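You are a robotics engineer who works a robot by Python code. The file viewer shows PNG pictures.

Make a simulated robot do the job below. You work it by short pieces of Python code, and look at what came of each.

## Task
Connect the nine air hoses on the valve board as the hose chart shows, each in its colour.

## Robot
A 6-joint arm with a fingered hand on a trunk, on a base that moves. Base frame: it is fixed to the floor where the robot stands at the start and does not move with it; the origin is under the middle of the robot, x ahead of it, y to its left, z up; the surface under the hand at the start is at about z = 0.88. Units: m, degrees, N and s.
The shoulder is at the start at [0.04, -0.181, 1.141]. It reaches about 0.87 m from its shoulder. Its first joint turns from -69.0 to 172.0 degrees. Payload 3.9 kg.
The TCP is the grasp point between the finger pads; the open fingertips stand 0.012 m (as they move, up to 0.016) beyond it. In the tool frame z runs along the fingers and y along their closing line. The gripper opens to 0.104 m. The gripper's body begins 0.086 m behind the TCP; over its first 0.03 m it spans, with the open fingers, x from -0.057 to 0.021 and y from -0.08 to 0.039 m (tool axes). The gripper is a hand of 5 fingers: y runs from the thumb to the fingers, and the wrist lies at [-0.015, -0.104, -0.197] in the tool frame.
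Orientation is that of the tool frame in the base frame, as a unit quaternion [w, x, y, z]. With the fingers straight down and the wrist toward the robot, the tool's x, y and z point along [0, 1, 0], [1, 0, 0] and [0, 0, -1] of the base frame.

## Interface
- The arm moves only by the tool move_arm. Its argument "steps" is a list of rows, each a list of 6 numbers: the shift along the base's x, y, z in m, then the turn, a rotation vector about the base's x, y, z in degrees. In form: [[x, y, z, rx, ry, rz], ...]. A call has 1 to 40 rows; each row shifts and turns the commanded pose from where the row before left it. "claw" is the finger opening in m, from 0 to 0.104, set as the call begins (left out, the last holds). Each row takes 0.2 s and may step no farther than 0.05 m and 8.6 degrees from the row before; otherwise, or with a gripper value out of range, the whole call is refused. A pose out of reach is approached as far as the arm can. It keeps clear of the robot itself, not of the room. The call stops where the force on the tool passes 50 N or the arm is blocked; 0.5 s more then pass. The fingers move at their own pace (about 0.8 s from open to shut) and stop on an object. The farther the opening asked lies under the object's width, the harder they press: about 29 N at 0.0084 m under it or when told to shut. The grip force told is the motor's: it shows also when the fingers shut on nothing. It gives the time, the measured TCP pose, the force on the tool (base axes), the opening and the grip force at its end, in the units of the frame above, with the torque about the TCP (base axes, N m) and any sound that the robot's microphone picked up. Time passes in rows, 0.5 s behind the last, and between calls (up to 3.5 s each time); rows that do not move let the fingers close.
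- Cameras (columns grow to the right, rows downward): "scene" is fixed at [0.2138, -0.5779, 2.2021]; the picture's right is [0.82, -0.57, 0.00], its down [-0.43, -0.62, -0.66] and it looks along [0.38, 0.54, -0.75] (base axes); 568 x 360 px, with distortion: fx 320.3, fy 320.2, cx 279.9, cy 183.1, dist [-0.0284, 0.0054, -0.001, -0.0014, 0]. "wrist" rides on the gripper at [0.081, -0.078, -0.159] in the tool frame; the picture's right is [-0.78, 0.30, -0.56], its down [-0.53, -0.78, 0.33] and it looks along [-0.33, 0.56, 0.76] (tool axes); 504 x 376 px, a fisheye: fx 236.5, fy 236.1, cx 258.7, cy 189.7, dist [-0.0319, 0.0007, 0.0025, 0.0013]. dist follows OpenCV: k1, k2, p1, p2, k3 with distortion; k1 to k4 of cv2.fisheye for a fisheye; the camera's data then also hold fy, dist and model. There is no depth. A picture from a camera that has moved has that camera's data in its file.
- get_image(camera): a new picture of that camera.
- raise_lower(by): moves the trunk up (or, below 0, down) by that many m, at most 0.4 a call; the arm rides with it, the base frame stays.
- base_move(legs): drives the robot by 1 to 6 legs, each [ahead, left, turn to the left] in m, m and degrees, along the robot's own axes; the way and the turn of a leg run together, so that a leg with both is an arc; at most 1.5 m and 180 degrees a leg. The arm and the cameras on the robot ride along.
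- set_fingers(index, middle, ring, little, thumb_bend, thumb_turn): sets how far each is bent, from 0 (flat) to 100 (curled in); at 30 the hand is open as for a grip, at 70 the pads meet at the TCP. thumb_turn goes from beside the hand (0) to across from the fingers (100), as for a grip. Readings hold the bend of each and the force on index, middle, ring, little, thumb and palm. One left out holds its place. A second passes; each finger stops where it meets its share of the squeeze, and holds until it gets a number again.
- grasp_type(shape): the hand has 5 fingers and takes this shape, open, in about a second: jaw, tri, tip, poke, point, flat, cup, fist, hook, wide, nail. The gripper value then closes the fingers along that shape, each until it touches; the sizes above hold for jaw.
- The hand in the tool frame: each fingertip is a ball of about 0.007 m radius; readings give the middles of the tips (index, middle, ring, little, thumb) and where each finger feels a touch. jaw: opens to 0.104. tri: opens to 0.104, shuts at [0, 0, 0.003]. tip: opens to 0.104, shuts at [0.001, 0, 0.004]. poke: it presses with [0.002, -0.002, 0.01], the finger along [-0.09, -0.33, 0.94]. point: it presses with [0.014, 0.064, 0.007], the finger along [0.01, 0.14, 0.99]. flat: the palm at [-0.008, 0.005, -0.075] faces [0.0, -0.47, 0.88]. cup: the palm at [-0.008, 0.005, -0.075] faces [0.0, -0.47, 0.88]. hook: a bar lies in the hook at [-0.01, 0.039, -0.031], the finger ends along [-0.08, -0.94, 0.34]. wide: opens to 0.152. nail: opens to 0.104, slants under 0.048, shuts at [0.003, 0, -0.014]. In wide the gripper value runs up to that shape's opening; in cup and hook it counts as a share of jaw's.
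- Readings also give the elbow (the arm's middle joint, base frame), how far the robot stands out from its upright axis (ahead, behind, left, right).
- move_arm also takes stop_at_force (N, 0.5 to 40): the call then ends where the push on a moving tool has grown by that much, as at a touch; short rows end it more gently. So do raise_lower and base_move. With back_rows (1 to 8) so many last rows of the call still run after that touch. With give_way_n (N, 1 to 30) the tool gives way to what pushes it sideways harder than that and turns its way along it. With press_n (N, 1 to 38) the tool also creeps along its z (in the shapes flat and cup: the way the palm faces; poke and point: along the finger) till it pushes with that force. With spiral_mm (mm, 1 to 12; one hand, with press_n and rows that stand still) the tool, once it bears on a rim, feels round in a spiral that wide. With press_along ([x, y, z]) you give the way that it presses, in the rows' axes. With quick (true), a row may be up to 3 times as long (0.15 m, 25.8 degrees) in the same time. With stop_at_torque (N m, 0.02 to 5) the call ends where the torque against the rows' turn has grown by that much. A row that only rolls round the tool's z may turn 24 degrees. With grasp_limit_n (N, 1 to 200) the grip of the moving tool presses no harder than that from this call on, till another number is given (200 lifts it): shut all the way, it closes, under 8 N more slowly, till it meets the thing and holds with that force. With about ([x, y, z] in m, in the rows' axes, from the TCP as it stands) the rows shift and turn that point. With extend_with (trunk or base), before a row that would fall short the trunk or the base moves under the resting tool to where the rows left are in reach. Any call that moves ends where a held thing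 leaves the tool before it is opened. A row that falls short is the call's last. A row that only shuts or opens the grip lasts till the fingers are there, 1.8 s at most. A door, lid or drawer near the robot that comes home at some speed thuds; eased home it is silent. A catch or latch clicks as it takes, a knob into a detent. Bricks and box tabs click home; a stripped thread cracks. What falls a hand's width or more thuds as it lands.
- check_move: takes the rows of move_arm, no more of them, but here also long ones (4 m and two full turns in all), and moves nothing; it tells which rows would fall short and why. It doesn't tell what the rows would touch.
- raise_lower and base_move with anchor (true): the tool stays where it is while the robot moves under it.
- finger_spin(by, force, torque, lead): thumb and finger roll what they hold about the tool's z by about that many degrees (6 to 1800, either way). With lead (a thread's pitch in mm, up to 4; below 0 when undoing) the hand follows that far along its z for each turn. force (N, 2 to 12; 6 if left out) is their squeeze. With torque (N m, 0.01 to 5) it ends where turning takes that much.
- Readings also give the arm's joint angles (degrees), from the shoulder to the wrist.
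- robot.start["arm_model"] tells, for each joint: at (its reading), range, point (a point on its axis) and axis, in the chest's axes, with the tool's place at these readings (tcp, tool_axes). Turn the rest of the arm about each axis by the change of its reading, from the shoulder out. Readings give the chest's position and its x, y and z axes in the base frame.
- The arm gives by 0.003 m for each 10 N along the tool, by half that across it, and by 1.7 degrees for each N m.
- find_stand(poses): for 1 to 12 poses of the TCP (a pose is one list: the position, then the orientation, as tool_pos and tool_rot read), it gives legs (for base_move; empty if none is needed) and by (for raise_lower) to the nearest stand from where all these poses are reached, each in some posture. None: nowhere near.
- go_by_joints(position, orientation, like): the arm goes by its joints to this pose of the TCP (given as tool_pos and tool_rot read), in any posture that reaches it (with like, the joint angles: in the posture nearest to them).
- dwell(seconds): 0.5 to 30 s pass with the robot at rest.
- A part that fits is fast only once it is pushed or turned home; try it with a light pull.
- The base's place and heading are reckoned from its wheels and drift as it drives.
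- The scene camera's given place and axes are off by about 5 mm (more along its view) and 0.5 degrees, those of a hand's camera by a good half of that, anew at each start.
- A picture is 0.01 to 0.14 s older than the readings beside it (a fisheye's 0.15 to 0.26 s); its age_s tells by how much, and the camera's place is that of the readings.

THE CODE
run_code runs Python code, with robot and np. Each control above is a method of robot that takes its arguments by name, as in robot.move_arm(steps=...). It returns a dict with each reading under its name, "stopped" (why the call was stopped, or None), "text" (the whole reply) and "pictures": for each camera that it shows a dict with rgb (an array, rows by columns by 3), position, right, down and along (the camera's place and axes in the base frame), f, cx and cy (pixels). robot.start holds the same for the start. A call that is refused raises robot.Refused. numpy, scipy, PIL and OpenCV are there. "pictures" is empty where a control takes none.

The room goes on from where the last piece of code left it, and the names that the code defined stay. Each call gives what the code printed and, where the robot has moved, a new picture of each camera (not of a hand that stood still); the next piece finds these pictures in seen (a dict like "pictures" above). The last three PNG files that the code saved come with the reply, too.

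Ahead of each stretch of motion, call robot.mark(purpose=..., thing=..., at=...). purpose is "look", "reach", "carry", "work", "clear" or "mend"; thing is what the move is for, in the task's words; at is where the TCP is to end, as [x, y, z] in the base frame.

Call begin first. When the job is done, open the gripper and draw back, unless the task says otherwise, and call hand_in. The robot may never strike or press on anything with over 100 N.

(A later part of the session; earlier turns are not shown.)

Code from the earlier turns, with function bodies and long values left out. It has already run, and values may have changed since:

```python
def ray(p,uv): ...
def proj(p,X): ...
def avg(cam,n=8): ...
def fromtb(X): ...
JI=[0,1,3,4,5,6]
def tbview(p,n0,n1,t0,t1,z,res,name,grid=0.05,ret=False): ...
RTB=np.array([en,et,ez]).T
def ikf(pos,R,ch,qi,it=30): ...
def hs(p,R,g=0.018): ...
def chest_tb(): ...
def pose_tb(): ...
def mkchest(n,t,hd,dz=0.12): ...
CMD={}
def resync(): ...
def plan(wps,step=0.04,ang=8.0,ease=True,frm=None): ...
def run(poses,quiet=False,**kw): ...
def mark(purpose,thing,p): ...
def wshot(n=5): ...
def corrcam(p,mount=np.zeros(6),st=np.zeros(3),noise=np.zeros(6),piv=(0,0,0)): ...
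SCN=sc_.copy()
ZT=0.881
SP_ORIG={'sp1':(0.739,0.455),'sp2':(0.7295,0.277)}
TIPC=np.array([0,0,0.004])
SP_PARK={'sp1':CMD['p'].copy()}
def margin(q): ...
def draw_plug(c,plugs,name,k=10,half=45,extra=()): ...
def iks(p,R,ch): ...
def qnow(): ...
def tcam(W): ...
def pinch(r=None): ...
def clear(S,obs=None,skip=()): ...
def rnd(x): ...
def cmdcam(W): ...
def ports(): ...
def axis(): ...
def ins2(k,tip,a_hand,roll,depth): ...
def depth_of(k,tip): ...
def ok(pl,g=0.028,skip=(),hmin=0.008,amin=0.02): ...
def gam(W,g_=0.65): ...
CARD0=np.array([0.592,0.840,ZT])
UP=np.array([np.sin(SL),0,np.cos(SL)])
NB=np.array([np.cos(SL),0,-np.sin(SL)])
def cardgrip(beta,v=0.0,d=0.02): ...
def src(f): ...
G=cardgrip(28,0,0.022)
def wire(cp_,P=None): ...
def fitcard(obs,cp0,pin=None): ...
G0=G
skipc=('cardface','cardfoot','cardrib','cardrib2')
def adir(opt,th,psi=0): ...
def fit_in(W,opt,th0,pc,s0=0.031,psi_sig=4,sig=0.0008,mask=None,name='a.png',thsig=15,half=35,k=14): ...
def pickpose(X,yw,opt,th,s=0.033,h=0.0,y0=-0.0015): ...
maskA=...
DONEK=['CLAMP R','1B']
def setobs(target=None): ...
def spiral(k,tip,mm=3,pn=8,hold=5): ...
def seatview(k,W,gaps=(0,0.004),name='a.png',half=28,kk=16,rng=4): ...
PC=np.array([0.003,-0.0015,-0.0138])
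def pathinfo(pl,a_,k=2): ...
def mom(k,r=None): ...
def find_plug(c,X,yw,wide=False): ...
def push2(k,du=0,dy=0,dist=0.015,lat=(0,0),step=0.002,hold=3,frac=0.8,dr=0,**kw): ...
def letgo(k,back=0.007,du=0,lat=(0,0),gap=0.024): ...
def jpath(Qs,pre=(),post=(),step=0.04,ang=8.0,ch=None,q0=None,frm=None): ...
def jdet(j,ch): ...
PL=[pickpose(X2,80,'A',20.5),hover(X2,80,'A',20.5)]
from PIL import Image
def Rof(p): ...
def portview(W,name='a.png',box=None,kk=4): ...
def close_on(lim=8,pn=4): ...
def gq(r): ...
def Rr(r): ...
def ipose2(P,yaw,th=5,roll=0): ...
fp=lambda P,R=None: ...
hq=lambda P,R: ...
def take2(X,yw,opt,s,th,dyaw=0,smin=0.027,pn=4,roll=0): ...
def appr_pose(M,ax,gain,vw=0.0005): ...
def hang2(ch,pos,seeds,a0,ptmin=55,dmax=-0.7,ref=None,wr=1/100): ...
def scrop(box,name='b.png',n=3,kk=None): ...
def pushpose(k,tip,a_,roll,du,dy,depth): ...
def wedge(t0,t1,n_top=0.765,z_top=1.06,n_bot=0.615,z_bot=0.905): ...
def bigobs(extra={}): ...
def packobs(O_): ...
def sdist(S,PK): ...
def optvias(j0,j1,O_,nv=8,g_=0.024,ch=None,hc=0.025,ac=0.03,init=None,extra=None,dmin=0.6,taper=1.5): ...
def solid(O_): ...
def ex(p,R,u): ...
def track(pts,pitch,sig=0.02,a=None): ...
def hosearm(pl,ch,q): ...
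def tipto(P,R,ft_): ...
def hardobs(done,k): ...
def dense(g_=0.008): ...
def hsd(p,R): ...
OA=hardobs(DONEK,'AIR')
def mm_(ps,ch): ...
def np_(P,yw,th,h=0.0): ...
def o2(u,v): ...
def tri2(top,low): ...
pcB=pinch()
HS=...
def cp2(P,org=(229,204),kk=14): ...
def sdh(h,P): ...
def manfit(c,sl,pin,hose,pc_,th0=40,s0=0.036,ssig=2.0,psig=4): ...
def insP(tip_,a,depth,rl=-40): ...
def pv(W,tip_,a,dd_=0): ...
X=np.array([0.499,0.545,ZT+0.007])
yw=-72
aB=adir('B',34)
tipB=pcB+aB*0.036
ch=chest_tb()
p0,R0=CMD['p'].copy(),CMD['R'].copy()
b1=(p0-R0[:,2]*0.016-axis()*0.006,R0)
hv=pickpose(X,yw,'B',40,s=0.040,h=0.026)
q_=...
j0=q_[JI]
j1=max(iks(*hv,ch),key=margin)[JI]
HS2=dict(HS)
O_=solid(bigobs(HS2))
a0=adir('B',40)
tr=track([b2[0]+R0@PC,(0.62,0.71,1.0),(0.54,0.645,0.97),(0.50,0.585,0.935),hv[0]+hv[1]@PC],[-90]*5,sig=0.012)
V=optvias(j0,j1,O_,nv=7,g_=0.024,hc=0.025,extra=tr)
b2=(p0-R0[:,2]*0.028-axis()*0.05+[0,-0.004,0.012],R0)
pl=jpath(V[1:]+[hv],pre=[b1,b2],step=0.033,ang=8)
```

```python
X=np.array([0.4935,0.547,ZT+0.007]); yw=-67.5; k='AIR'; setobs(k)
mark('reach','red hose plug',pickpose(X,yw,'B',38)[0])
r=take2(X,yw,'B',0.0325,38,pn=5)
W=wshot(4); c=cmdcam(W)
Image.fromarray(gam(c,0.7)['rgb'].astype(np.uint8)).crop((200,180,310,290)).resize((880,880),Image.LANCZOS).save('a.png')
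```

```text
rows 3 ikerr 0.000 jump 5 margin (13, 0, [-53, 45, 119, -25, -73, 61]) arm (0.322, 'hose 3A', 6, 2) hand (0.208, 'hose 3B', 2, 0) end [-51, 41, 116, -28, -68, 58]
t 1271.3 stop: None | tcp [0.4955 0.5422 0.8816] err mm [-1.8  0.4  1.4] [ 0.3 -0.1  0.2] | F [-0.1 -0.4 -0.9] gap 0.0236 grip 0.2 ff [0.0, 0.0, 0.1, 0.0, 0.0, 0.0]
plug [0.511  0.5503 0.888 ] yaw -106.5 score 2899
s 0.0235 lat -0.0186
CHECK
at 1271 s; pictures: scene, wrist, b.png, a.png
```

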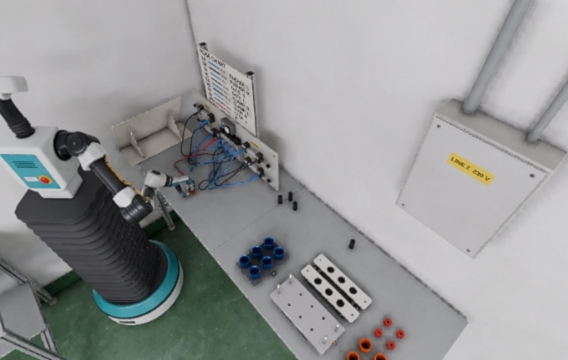

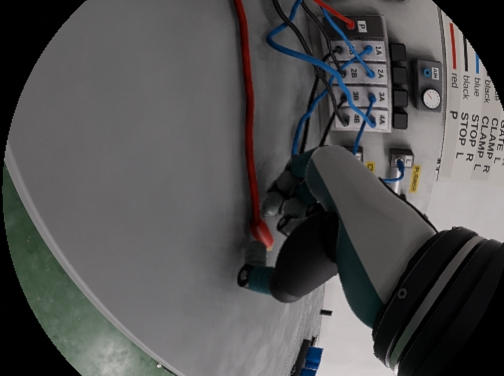

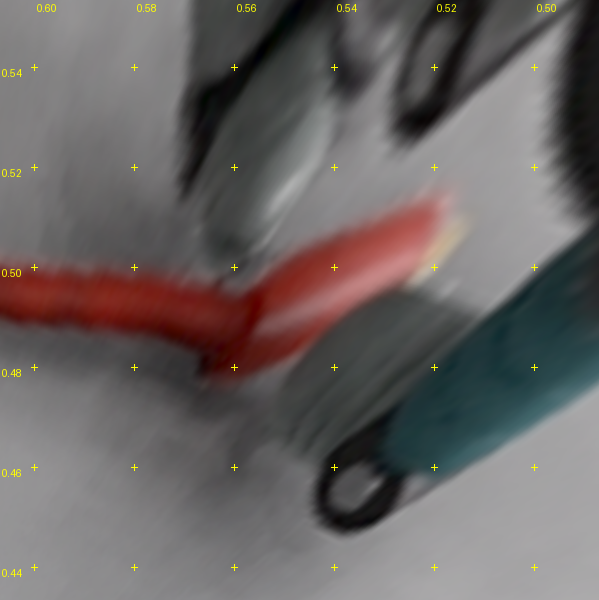

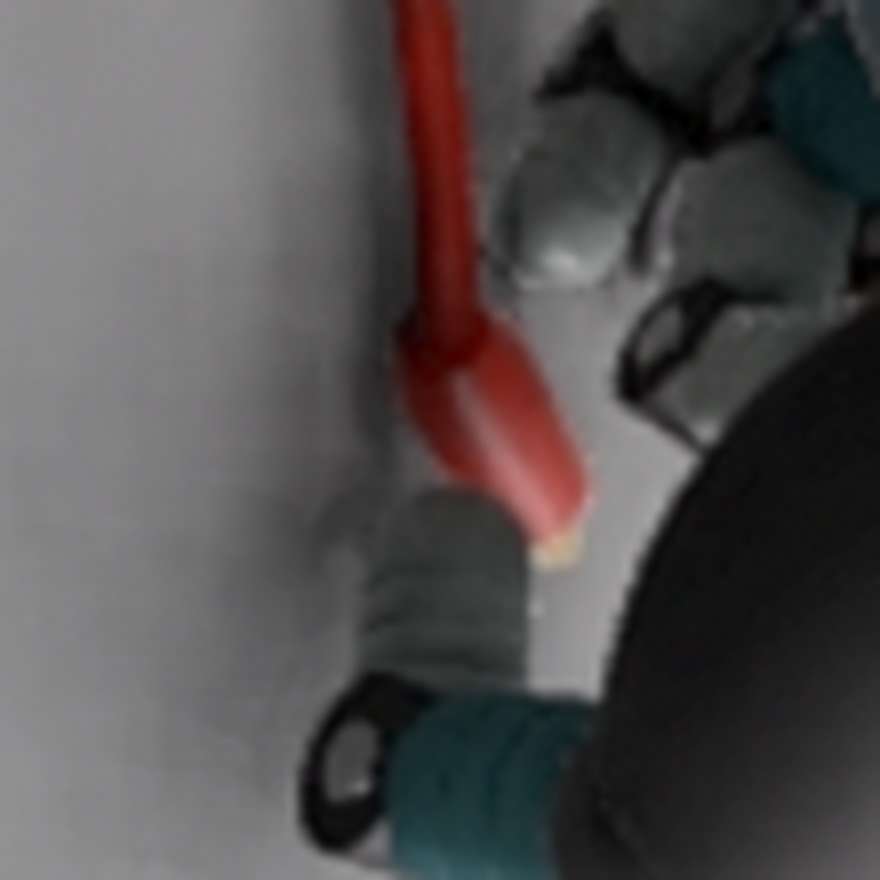

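```python
r=close_on(pn=5)
if r:
    print(gq(r))
    if 0.006<r['finger_gap']<0.0135 and gq(r):
        p0,R0=CMD['p'].copy(),CMD['R'].copy()
        mark('carry','red hose plug to AIR',p0+[0,0,0.022])
        r=run(plan([(p0+[0.0,0.004,0.022],R0)],step=0.008),hold=1); print(gq(r),r['touch'],r['fingertips'][0],r['fingertips'][4])
        W=wshot(5); c=cmdcam(W)
        tip,a_=fit_in(W,'B',36,pinch(),s0=0.035,mask=maskA)
```

```text
t 1272.4 stop: None | tcp [0.497  0.5437 0.8773] err mm None None | F [-0.3 -0.8  5. ] gap 0.023 grip 0.0 ff [3.8, 0.1, 0.0, 0.0, 2.1, 0.0]
    {'mean force': [-0.04, -0.68, 2.92], 'touch': [[0.0059, 0.0134, -0.0061], None, None, None, [0.0071, -0.0139, -0.0083]]}
pinch z 0.8881
t 1274.2 stop: None | tcp [0.4973 0.5451 0.8792] err mm [0.4 1.4 1.9] [ 0.2 -0.  -0.1] | F [-0.2  0.5  4.2] gap 0.0101 grip 7.7 ff [9.8, 0.0, 0.0, 0.0, 8.8, 0.1]
    {'mean force': [0.68, 0.28, 4.76], 'touch': [[0.003, 0.0067, -0.0105], None, None, None, [0.0017, -0.0081, -0.0115]]}
1274.2 gap 10.1 F 9.8 | tipz -13.7 -16.0 touchz -10.5 -11.5 dy 14.8 tips dy 24.0
t 1275.3 stop: None | tcp [0.4958 0.5468 0.8987] err mm [-1.5 -2.3 -2.5] [-0.2  0.2  0. ] | F [ 0.3 -0.4 -0.3] gap 0.0092 grip 4.2 ff [2.8, 0.1, 0.0, 0.0, 2.8, 0.0]
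    {'touch': [[0.0029, 0.005, -0.0132], None, None, None, [0.0028, -0.0084, -0.0148]]}
1275.3 gap 9.2 F 2.8 | tipz -13.7 -14.3 touchz -13.2 -14.8 dy 13.4 tips dy 24.9 [[0.0029, 0.005, -0.0132], None, None, None, [0.0028, -0.0084, -0.0148]] [0.0026, 0.0111, -0.0137] [0.0031, -0.0138, -0.0143]
  th 39.3 psi -1.6 off -0.8 -0.5 s 38.2 tip [-26.2  -3.3  10.8] score 2457
  th 39.3 psi -1.6 off -0.6 -0.8 s 37.7 tip [-25.9  -3.6  10.3] score 2454
  th 39.0 psi -2.0 off -1.0 -0.3 s 38.6 tip [-26.5  -3.4  11.1] score 2445
at 1275 s; pictures: scene, wrist, a.png
```

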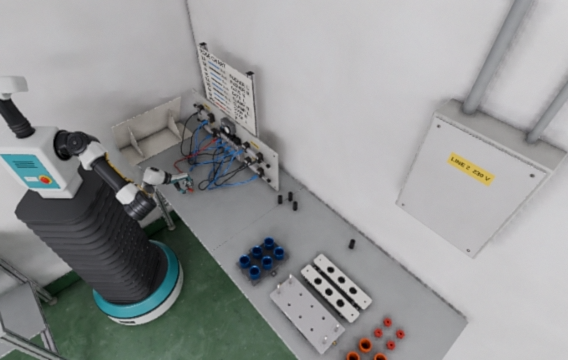

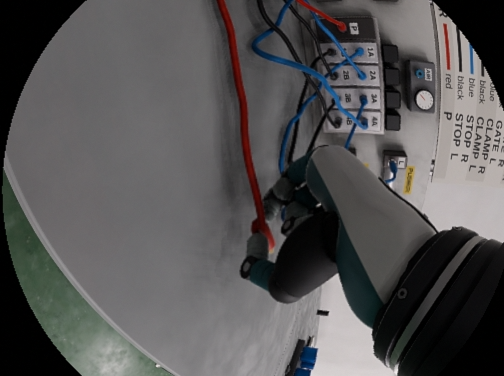

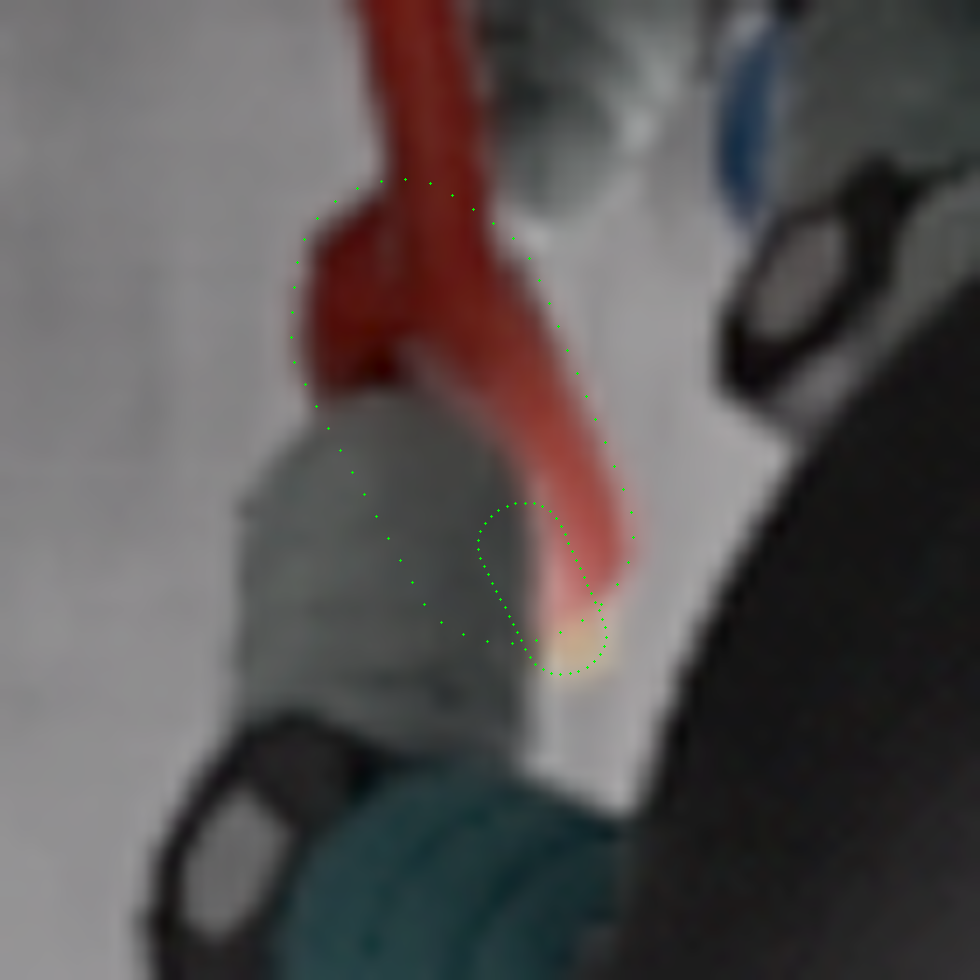

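```python
ch=chest_tb(); a0=adir('B',37); tipB=pinch()+a0*0.037
RL=-50
w4=ins2(k,tipB,a0,RL,-0.05); pre=ins2(k,tipB,a0,RL,-0.014)
j0=qnow()[JI]; j4=max([q for q in iks(*w4,ch) if q[5]<0],key=margin)[JI]; print(j0.round(),j4.round(),jdet(j0,ch),jdet(j4,ch),(w4[0]+w4[1]@PC).round(3))
O_=solid(bigobs(HS2))
tr=track([CMD['p']+CMD['R']@PC,(0.515,0.59,0.96),(0.57,0.635,1.03),(0.65,0.655,1.085),w4[0]+w4[1]@PC],[-5]*5,sig=0.015)
V=optvias(j0,j4,O_,nv=8,g_=0.01,hc=0.025,extra=tr)
pl=jpath(V+[w4],post=[pre],step=0.03,ang=7)
print(ok(pl,0.01,hmin=0.003)); pathinfo(pl,a0)
print([rnd(clear(hs(p,R,0.01),HS2))[0] for p,R in pl])
print([(du,dy,rnd(clear(hsd(*pushpose(k,tipB,a0,RL,du,dy,0.018)),OA))[:2]) for du,dy in ((0,0),(-7,-3),(-12,-5))])
```

```text
[-53.  44. 120. -26. -72.  60.] [  9.  56. 104.  31. -96. -62.] -0.8283540368764245 -1.136206029536974 [0.714 0.66  1.097]
cost 7.6 [[-47, 45, 124, -22, -79, 46], [-33, 47, 127, -12, -90, 19], [-19, 50, 125, 0, -97, -9], [-5, 54, 118, 15, -99, -35]]
rows 15 ikerr 0.000 jump 11 margin (16, 9, [-5, 53, 118, 14, -99, -34]) arm (0.128, 'table', 7, 0) hand (0.036, 'table', 0, 0) end [19, 50, 93, 25, -95, -72]
True
[0.497 0.567 0.923] yaw -66 pitch 3 | [0.523 0.595 0.967] yaw -58 pitch 11 | [0.553 0.62  1.006] yaw -47 pitch 15 | [0.585 0.637 1.039] yaw -35 pitch 16 | [0.621 0.649 1.065] yaw -23 pitch 14 | [0.663 0.656 1.084] yaw -11 pitch 8 | [0.709 0.66  1.096] yaw 0 pitch 1 | [0.75  0.661 1.097] yaw 2 pitch -0 | [0.75  0.661 1.097] yaw 2 pitch -0 | 
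[0.035, 0.052, 0.054, 0.057, 0.062, 0.065, 0.071, 0.079, 0.09, 0.101, 0.108, 0.107, 0.103, 0.096, 0.095]
[(0, 0, (0.017, 'gauge')), (-7, -3, (0.014, 'gauge')), (-12, -5, (0.011, 'gauge'))]
at 1275 s; pictures: scene, wrist
```

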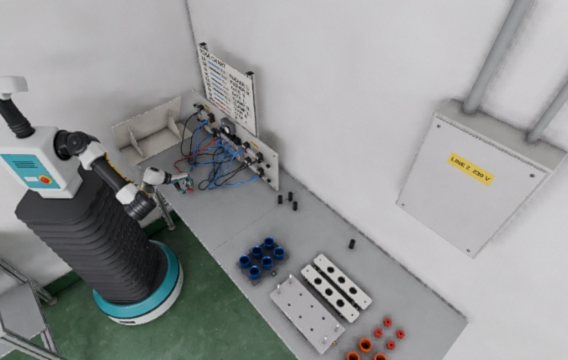

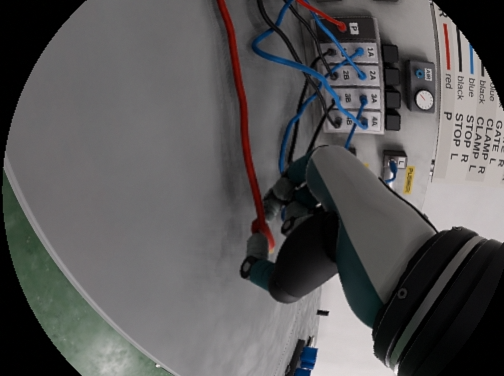

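```python
mark('carry','red hose plug to AIR',pre[0]); r=run(pl,hold=1,claw=0,grasp_limit_n=15); print(gq(r))
W=wshot(6); c=tcam(W); Wp=W
Image.fromarray(gam(c,0.7)['rgb'].astype(np.uint8)).resize((1008,752),Image.LANCZOS).save('b.png')
tip,a_=fit_in(W,'B',35,pinch(),s0=0.036,mask=maskA,name=None); pv(W,tip,a_); print(draw_plug(c,[(tip,a_)],None,half=35,k=14).org,depth_of(k,tip))
S=corrcam(avg('scene',6),SCN); tbview(gam(S,0.7),0.36,0.9,0.4,1.0,ZT+0.005,0.0007,'c.png')
```

```text
t 1279.1 stop: None | tcp [0.7608 0.6558 1.0875] err mm [ 0.1  0.4 -2.6] [-0.2 -0.2  0.3] | F [-0.5 -0.5 -0.9] gap 0.0073 grip 6.3 ff [6.6, 0.1, 0.0, 0.0, 6.4, 0.1]
    {'touch': [[0.0022, 0.0043, -0.0123], None, None, None, [0.0009, -0.0068, -0.013]]}
1279.1 gap 7.3 F 6.6 | tipz -13.0 -15.0 touchz -12.3 -13.0 dy 11.1 tips dy 23.0
  th 35.0 psi -1.6 off -1.3 -0.7 s 36.0 tip [-27.2  -2.9   9. ] score 2578
  th 34.1 psi -2.4 off -1.1 -0.9 s 34.7 tip [-26.5  -3.6   7.7] score 2566
  th 34.4 psi -1.1 off -1.6 -0.2 s 36.6 tip [-27.7  -2.2   9.3] score 2537
(231, 204) [-13.1  -0.9  -0. ]
at 1279 s; pictures: scene, wrist, b.png, a.png, c.png
```

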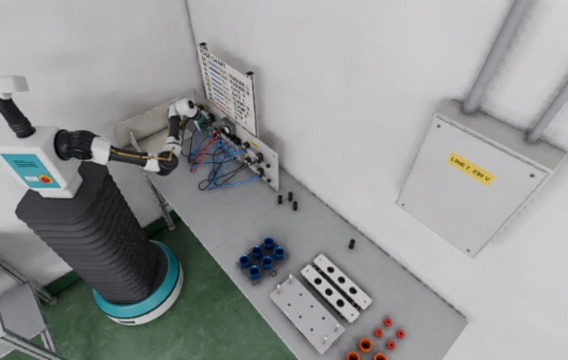

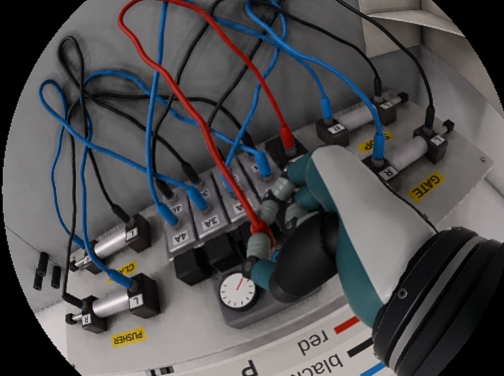

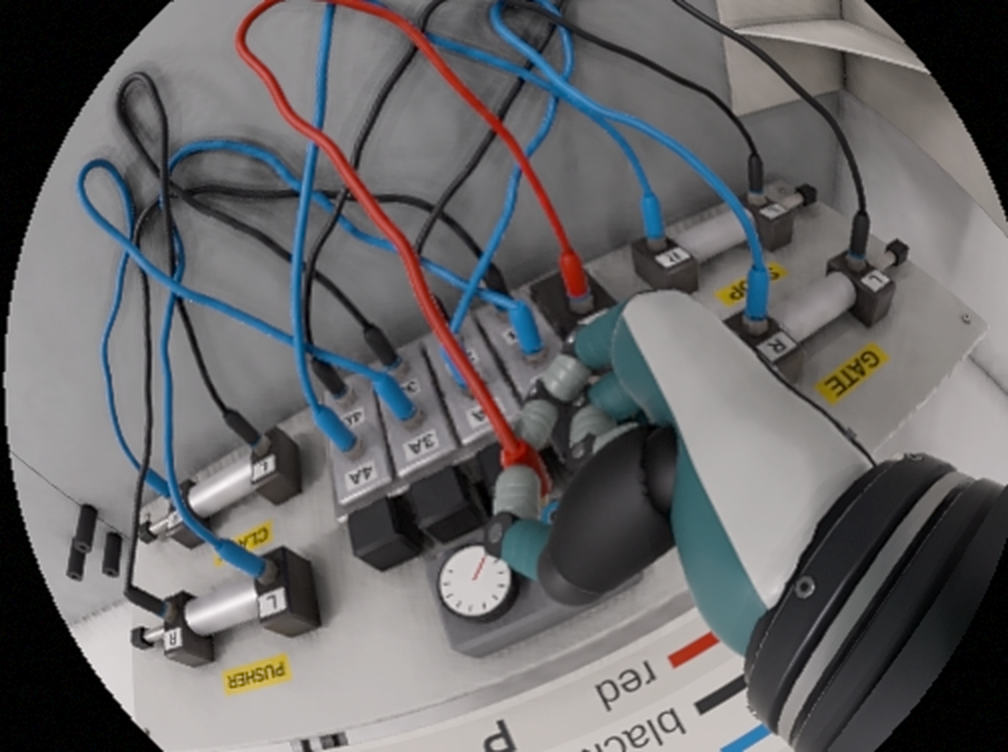

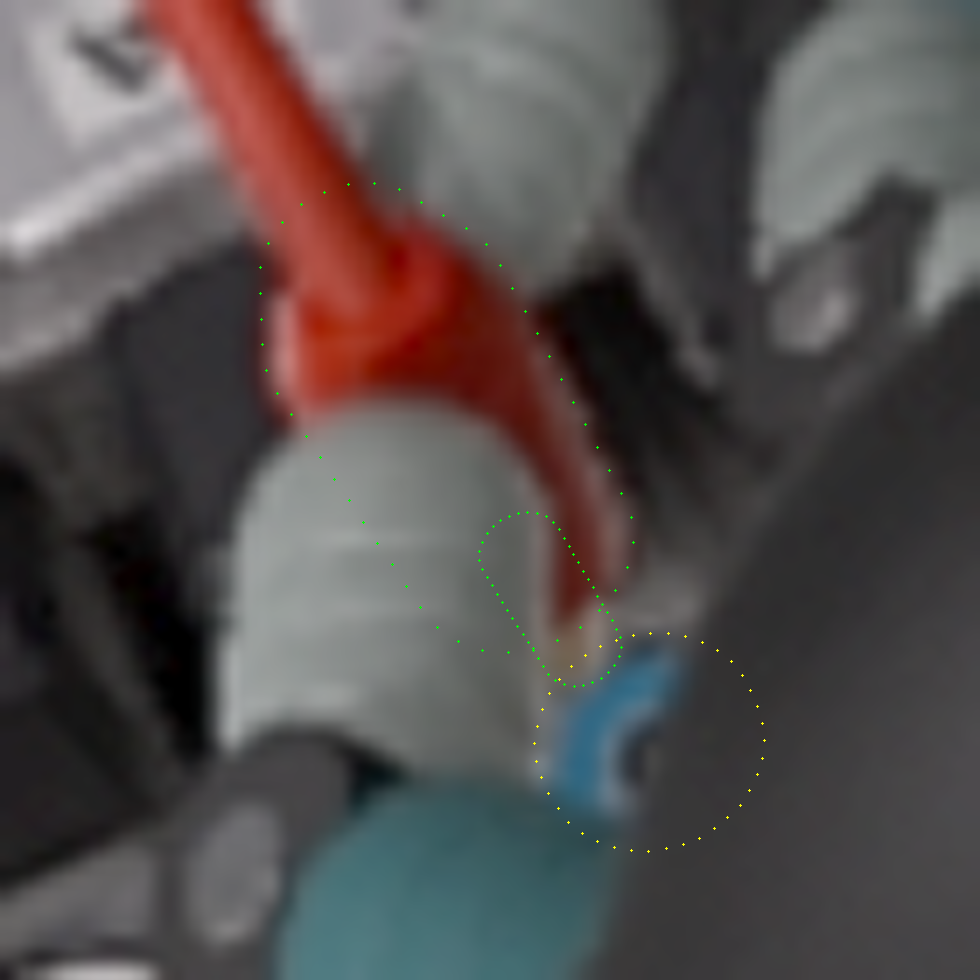

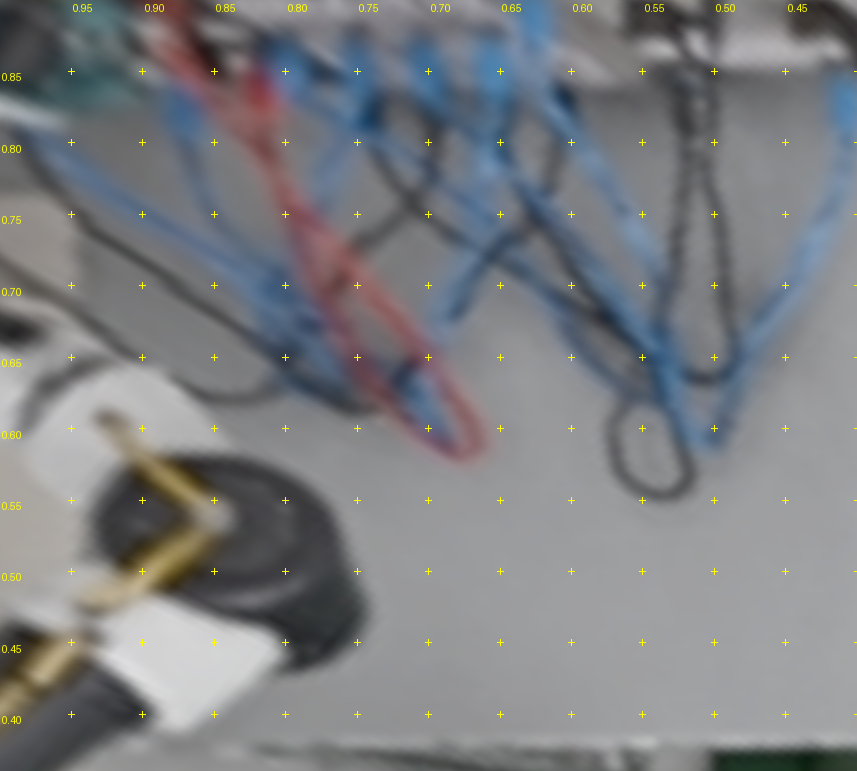

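```python
cc=cmdcam(W); X0=ports()[k]; uv0=proj(cc,fromtb(X0))[0]; C0=cc['position']@RTB
d=ray(cc,uv0+np.array([14,15])/14)[0]@RTB; lam=((X0-C0)@axis())/(d@axis()); dP=C0+lam*d-X0; print('dP',(dP*1e3).round(1))
tip2,a_2=tip+np.array([0,0,0.0]),a_
pe=insP(tip2,a_2,-0.001,RL); pl=plan([insP(tip2,a_2,-0.006,RL),pe],step=0.007,ease=False)
if ok(pl,0.01,hmin=0.0):
    mark('work','red hose plug into AIR',insP(tip2,a_2,0.015,RL)[0])
    r=run(pl,hold=1,grasp_limit_n=20,claw=0); print(gq(r),depth_of(k,tip2))
    W=wshot(5); pv(W,tip2,a_2,dP)
```

```text
dP [-0.   0.4  1.5]
rows 2 ikerr 0.000 jump 5 margin (17, 1, [24, 47, 88, 23, -98, -77]) arm (0.125, 'chart', 6, 1) hand (0.036, 'reg', 13, 1) end [24, 47, 88, 23, -98, -77]
t 1280.2 stop: None | tcp [0.7725 0.6564 1.0911] err mm [ 0.1 -0.8 -1. ] [-0.1 -0.2  0.2] | F [-0.9 -0.4  0.2] gap 0.0076 grip 9.3 ff [8.6, 0.0, 0.0, 0.1, 8.7, 0.0]
    {'touch': [[0.0036, 0.0062, -0.0117], None, None, None, [0.0009, -0.0066, -0.0136]]}
1280.2 gap 7.6 F 8.6 | tipz -12.8 -15.0 touchz -11.7 -13.6 dy 12.8 tips dy 22.8 [-1.   0.1  1.2]
at 1280 s; pictures: scene, wrist, a.png
```

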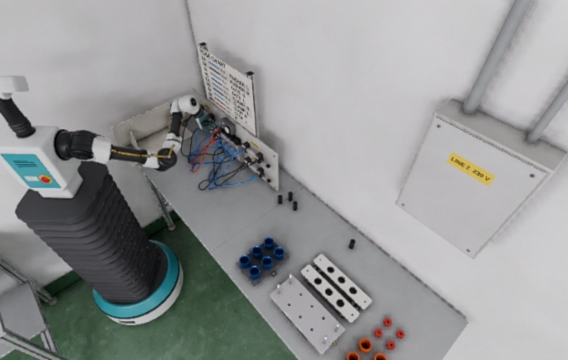

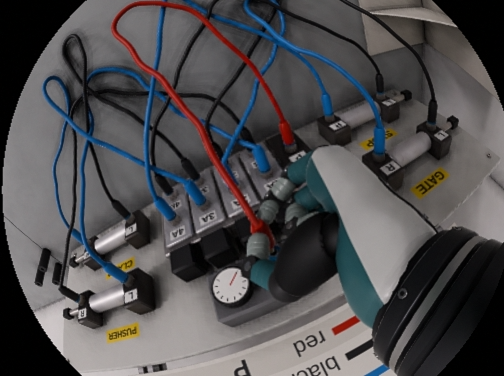

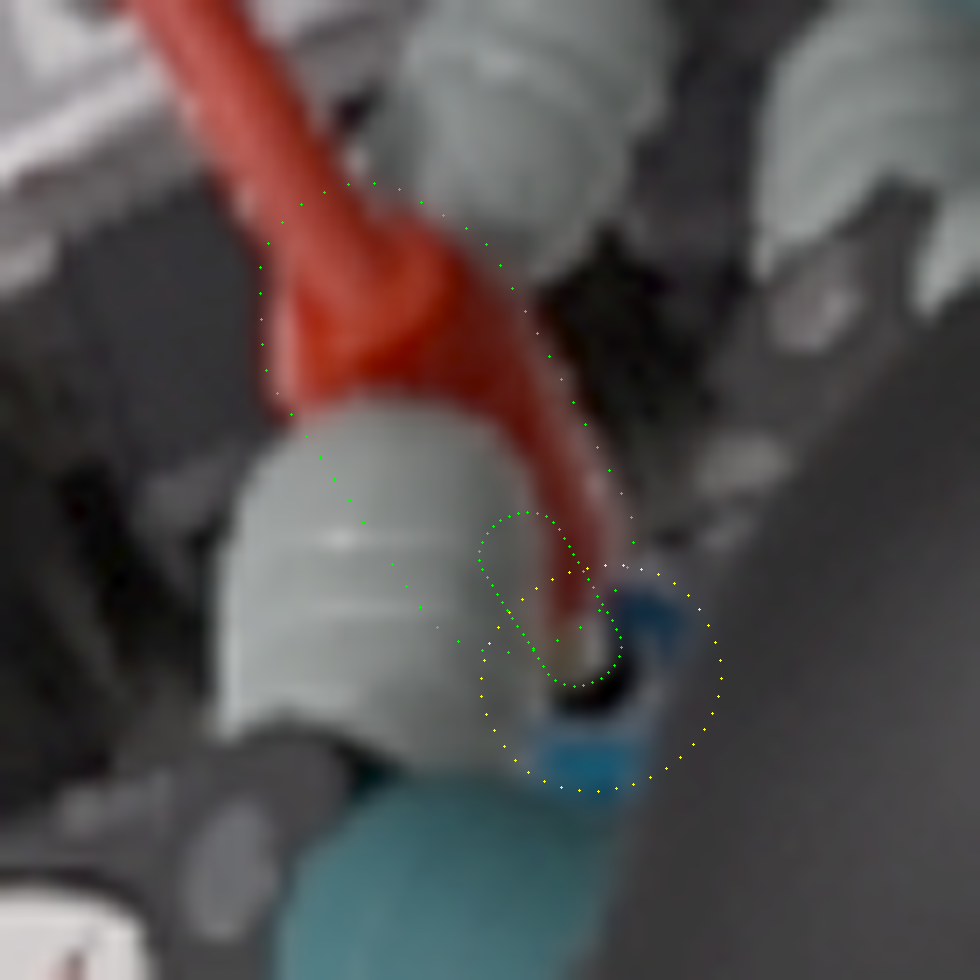

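```python
r=spiral(k,tip2,mm=3,pn=7); print(gq(r)); mom(k)
W=wshot(5); pv(W,tip2,a_2,dP)
```

```text
t 1297.0 stop: stopped in row 5: it sank and bears again, or is held from two sides; the commanded pose is now the measured o | tcp [0.7825 0.6592 1.0947] err mm [10.1  2.2  2.9] [-0.  -1.1  0.4] | F [-1.6 -0.2  0.7] gap 0.0071 grip 20.3 ff [17.2, 0.1, 0.0, 0.1, 18.5, 0.1]
    {'mean force': [-4.35, -0.38, -0.14], 'touch': [[0.0021, 0.0056, -0.011], None, None, None, [0.0012, -0.0073, -0.0106]], 'the tool went since the first touch': [0.0101, 0.0035, 0.0032]}
depth [-1.   0.1  1.2] -> [9.  2.3 4.6] [0.005, 0.0101, -0.0139] [0.0031, -0.0125, -0.0154]
1297.0 gap 7.1 F 17.2 | tipz -13.9 -15.4 touchz -11.0 -10.6 dy 12.9 tips dy 22.6
  M u -0.029 y 0.051 | F ax -4.4 u -0.1 y 0.2 idx [0.005, 0.0101, -0.0139] thb [0.0031, -0.0125, -0.0154]
at 1297 s; pictures: scene, wrist, a.png
```

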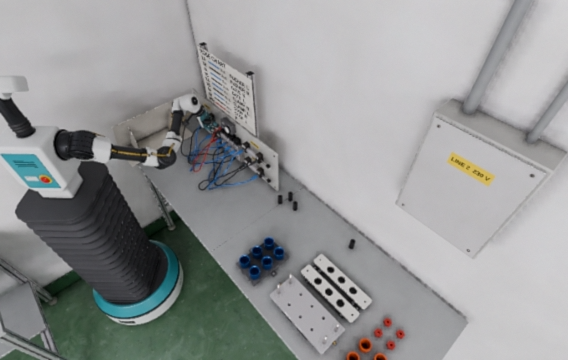

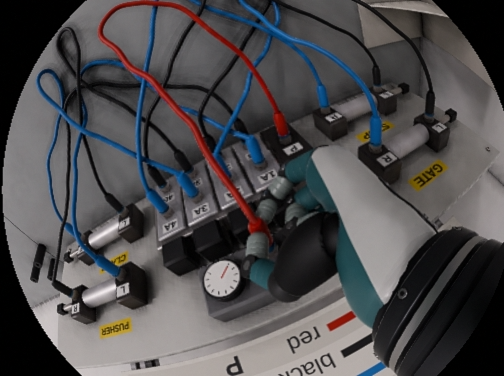

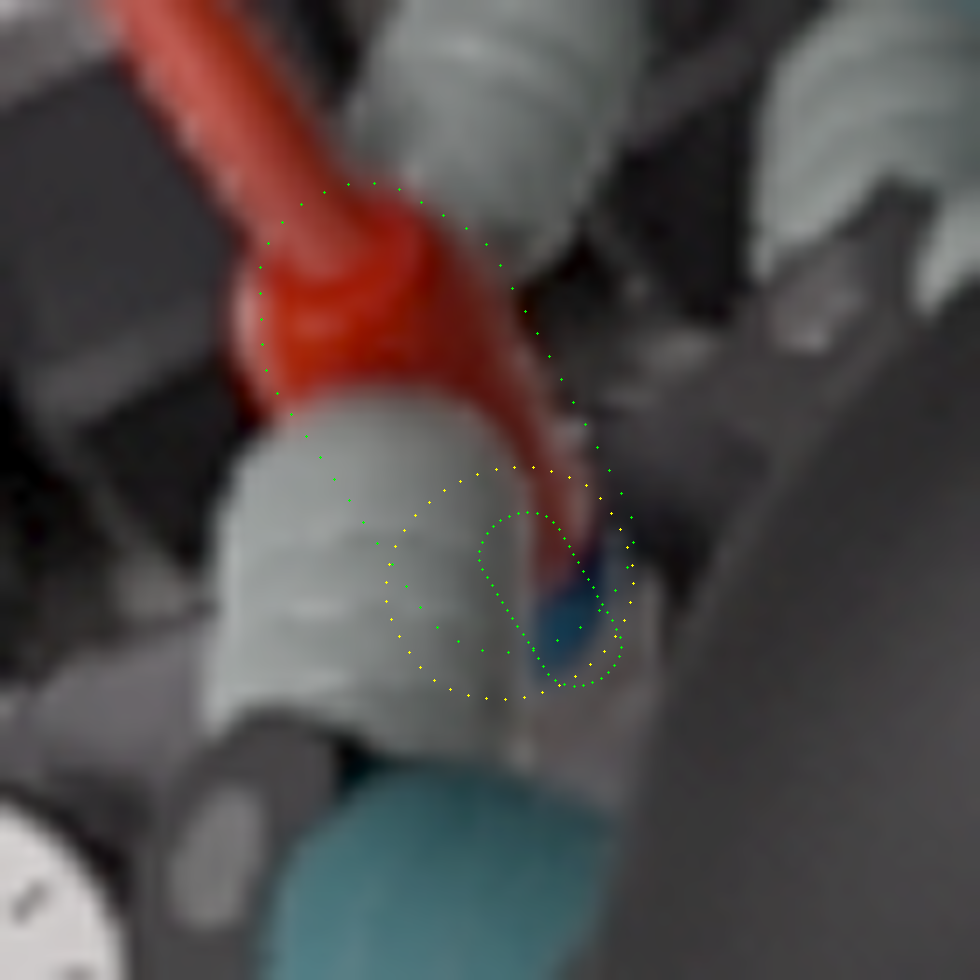

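```python
r=push2(k,-2,-2,0.014,lat=(0.0005,0.0),claw=0,grasp_limit_n=26); print(r.get('heard'),gq(r),depth_of(k,tip2))
W=wshot(5); W['cmd']=pose_tb(); pv(W,tip2,a_2,dP)
```

```text
t 1299.1 stop: None | tcp [0.7916 0.6606 1.0934] err mm [-5.1  1.  -0.9] [0. 0. 0.] | F [-13.5  -0.9  -0.3] gap 0.0077 grip 25.9 ff [23.9, 0.0, 0.0, 0.0, 24.4, 0.1]
    {'mean force': [-13.96, -3.5, -0.76], 'touch': [[0.0023, 0.0052, -0.0101], None, None, None, [0.0029, -0.0084, -0.0101]], 'heard': 'snap'}
  M u 0.063 y 0.085 | F ax -14.3 u 1.7 y -0.3 idx [0.0042, 0.0099, -0.0146] thb [0.0049, -0.0127, -0.015]
snap 1299.1 gap 7.7 F 23.9 | tipz -14.6 -15.0 touchz -10.1 -10.1 dy 13.6 tips dy 22.6 [22.9  3.6  4.1]
at 1299 s; pictures: scene, wrist, a.png
```

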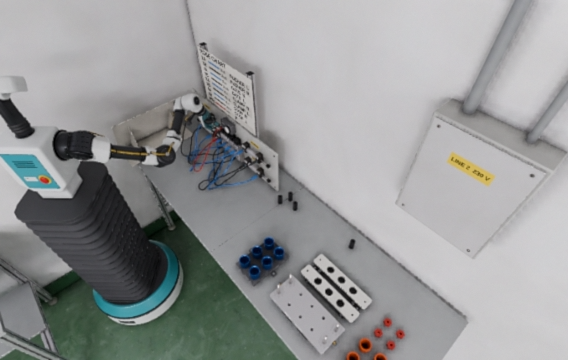

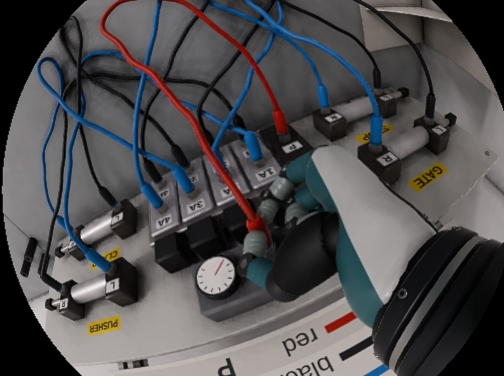

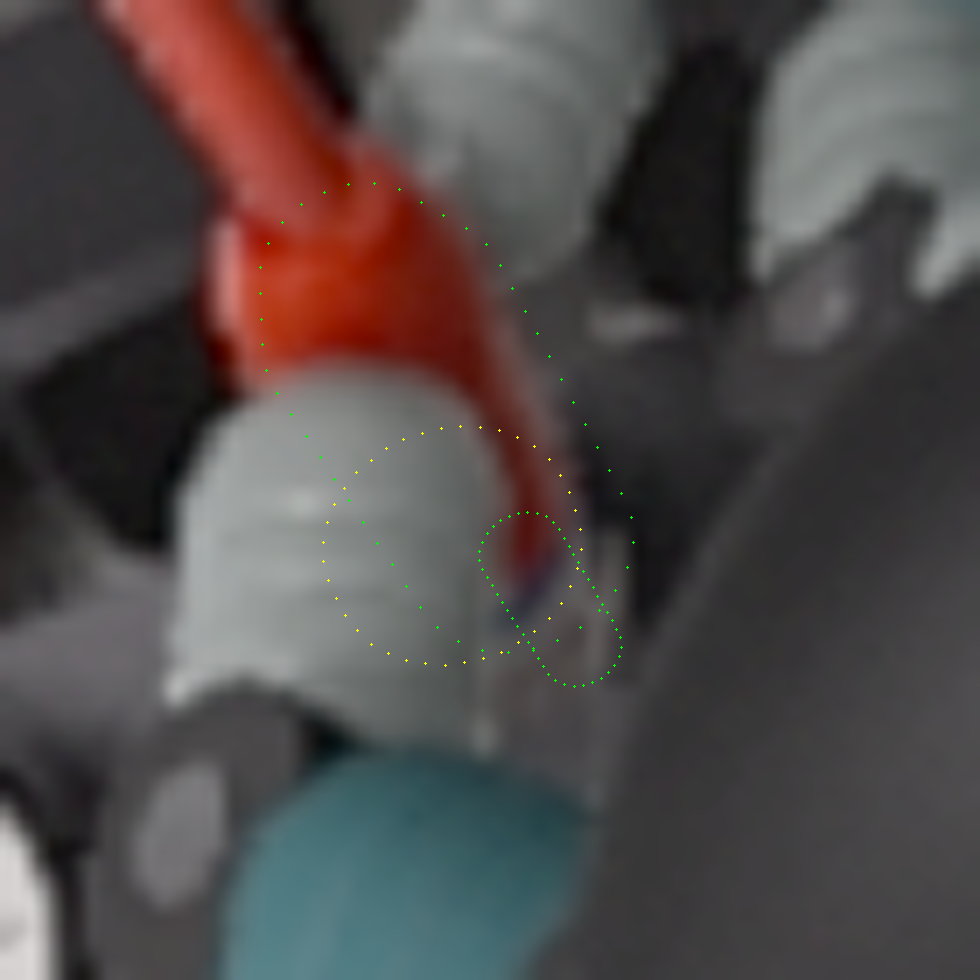

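```python
r=letgo(k,0.007,-1,lat=(0.0,0.0),gap=0.024); resync(); print(r.get('heard'),r.get('touch'))
W=wshot(6); seatview(k,W)
Image.fromarray(gam(tcam(W),0.7)['rgb'].astype(np.uint8)).resize((1512,1128),Image.LANCZOS).save('b.png')
print(DONEK)
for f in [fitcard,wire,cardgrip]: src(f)
print(G,G0,PL,TIPC,UP,NB,CARD0,SP_ORIG,SP_PARK,skipc)
```

```text
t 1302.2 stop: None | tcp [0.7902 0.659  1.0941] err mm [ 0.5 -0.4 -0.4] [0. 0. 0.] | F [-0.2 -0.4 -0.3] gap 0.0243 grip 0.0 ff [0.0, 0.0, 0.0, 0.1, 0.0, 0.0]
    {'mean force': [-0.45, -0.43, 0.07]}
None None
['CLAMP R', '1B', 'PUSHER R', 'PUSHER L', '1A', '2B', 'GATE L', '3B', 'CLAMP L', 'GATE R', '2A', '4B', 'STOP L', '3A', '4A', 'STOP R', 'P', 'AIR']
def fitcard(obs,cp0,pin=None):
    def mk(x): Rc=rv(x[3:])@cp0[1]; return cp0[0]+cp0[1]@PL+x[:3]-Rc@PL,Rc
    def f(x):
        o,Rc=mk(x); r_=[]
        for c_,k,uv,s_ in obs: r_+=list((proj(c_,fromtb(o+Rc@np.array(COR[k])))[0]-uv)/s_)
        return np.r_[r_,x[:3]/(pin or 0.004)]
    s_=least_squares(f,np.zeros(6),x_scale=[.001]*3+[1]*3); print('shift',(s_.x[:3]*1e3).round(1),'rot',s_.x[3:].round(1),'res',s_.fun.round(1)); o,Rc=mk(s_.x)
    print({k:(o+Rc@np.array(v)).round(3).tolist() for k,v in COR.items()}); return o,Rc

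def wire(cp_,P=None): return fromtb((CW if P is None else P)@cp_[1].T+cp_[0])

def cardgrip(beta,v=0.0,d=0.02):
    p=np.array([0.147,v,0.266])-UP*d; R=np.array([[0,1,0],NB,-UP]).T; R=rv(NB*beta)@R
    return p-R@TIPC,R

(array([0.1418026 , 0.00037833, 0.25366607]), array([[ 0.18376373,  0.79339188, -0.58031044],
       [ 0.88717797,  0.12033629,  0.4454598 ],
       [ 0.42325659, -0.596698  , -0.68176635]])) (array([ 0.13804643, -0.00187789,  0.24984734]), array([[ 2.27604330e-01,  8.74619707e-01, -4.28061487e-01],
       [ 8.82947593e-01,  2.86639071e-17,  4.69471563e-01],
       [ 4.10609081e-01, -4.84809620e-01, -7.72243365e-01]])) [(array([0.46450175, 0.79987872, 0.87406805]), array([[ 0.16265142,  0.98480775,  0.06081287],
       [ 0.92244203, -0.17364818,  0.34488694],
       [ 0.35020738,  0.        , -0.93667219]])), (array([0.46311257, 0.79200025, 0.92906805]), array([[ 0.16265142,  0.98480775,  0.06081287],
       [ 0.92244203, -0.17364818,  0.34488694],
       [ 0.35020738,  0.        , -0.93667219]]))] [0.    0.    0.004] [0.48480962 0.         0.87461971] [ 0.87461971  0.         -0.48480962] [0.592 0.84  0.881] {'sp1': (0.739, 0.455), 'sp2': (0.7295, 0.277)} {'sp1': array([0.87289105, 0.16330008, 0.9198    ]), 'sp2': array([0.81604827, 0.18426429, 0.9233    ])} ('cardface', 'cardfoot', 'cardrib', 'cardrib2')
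at 1302 s; pictures: scene, wrist, a.png, b.png
```

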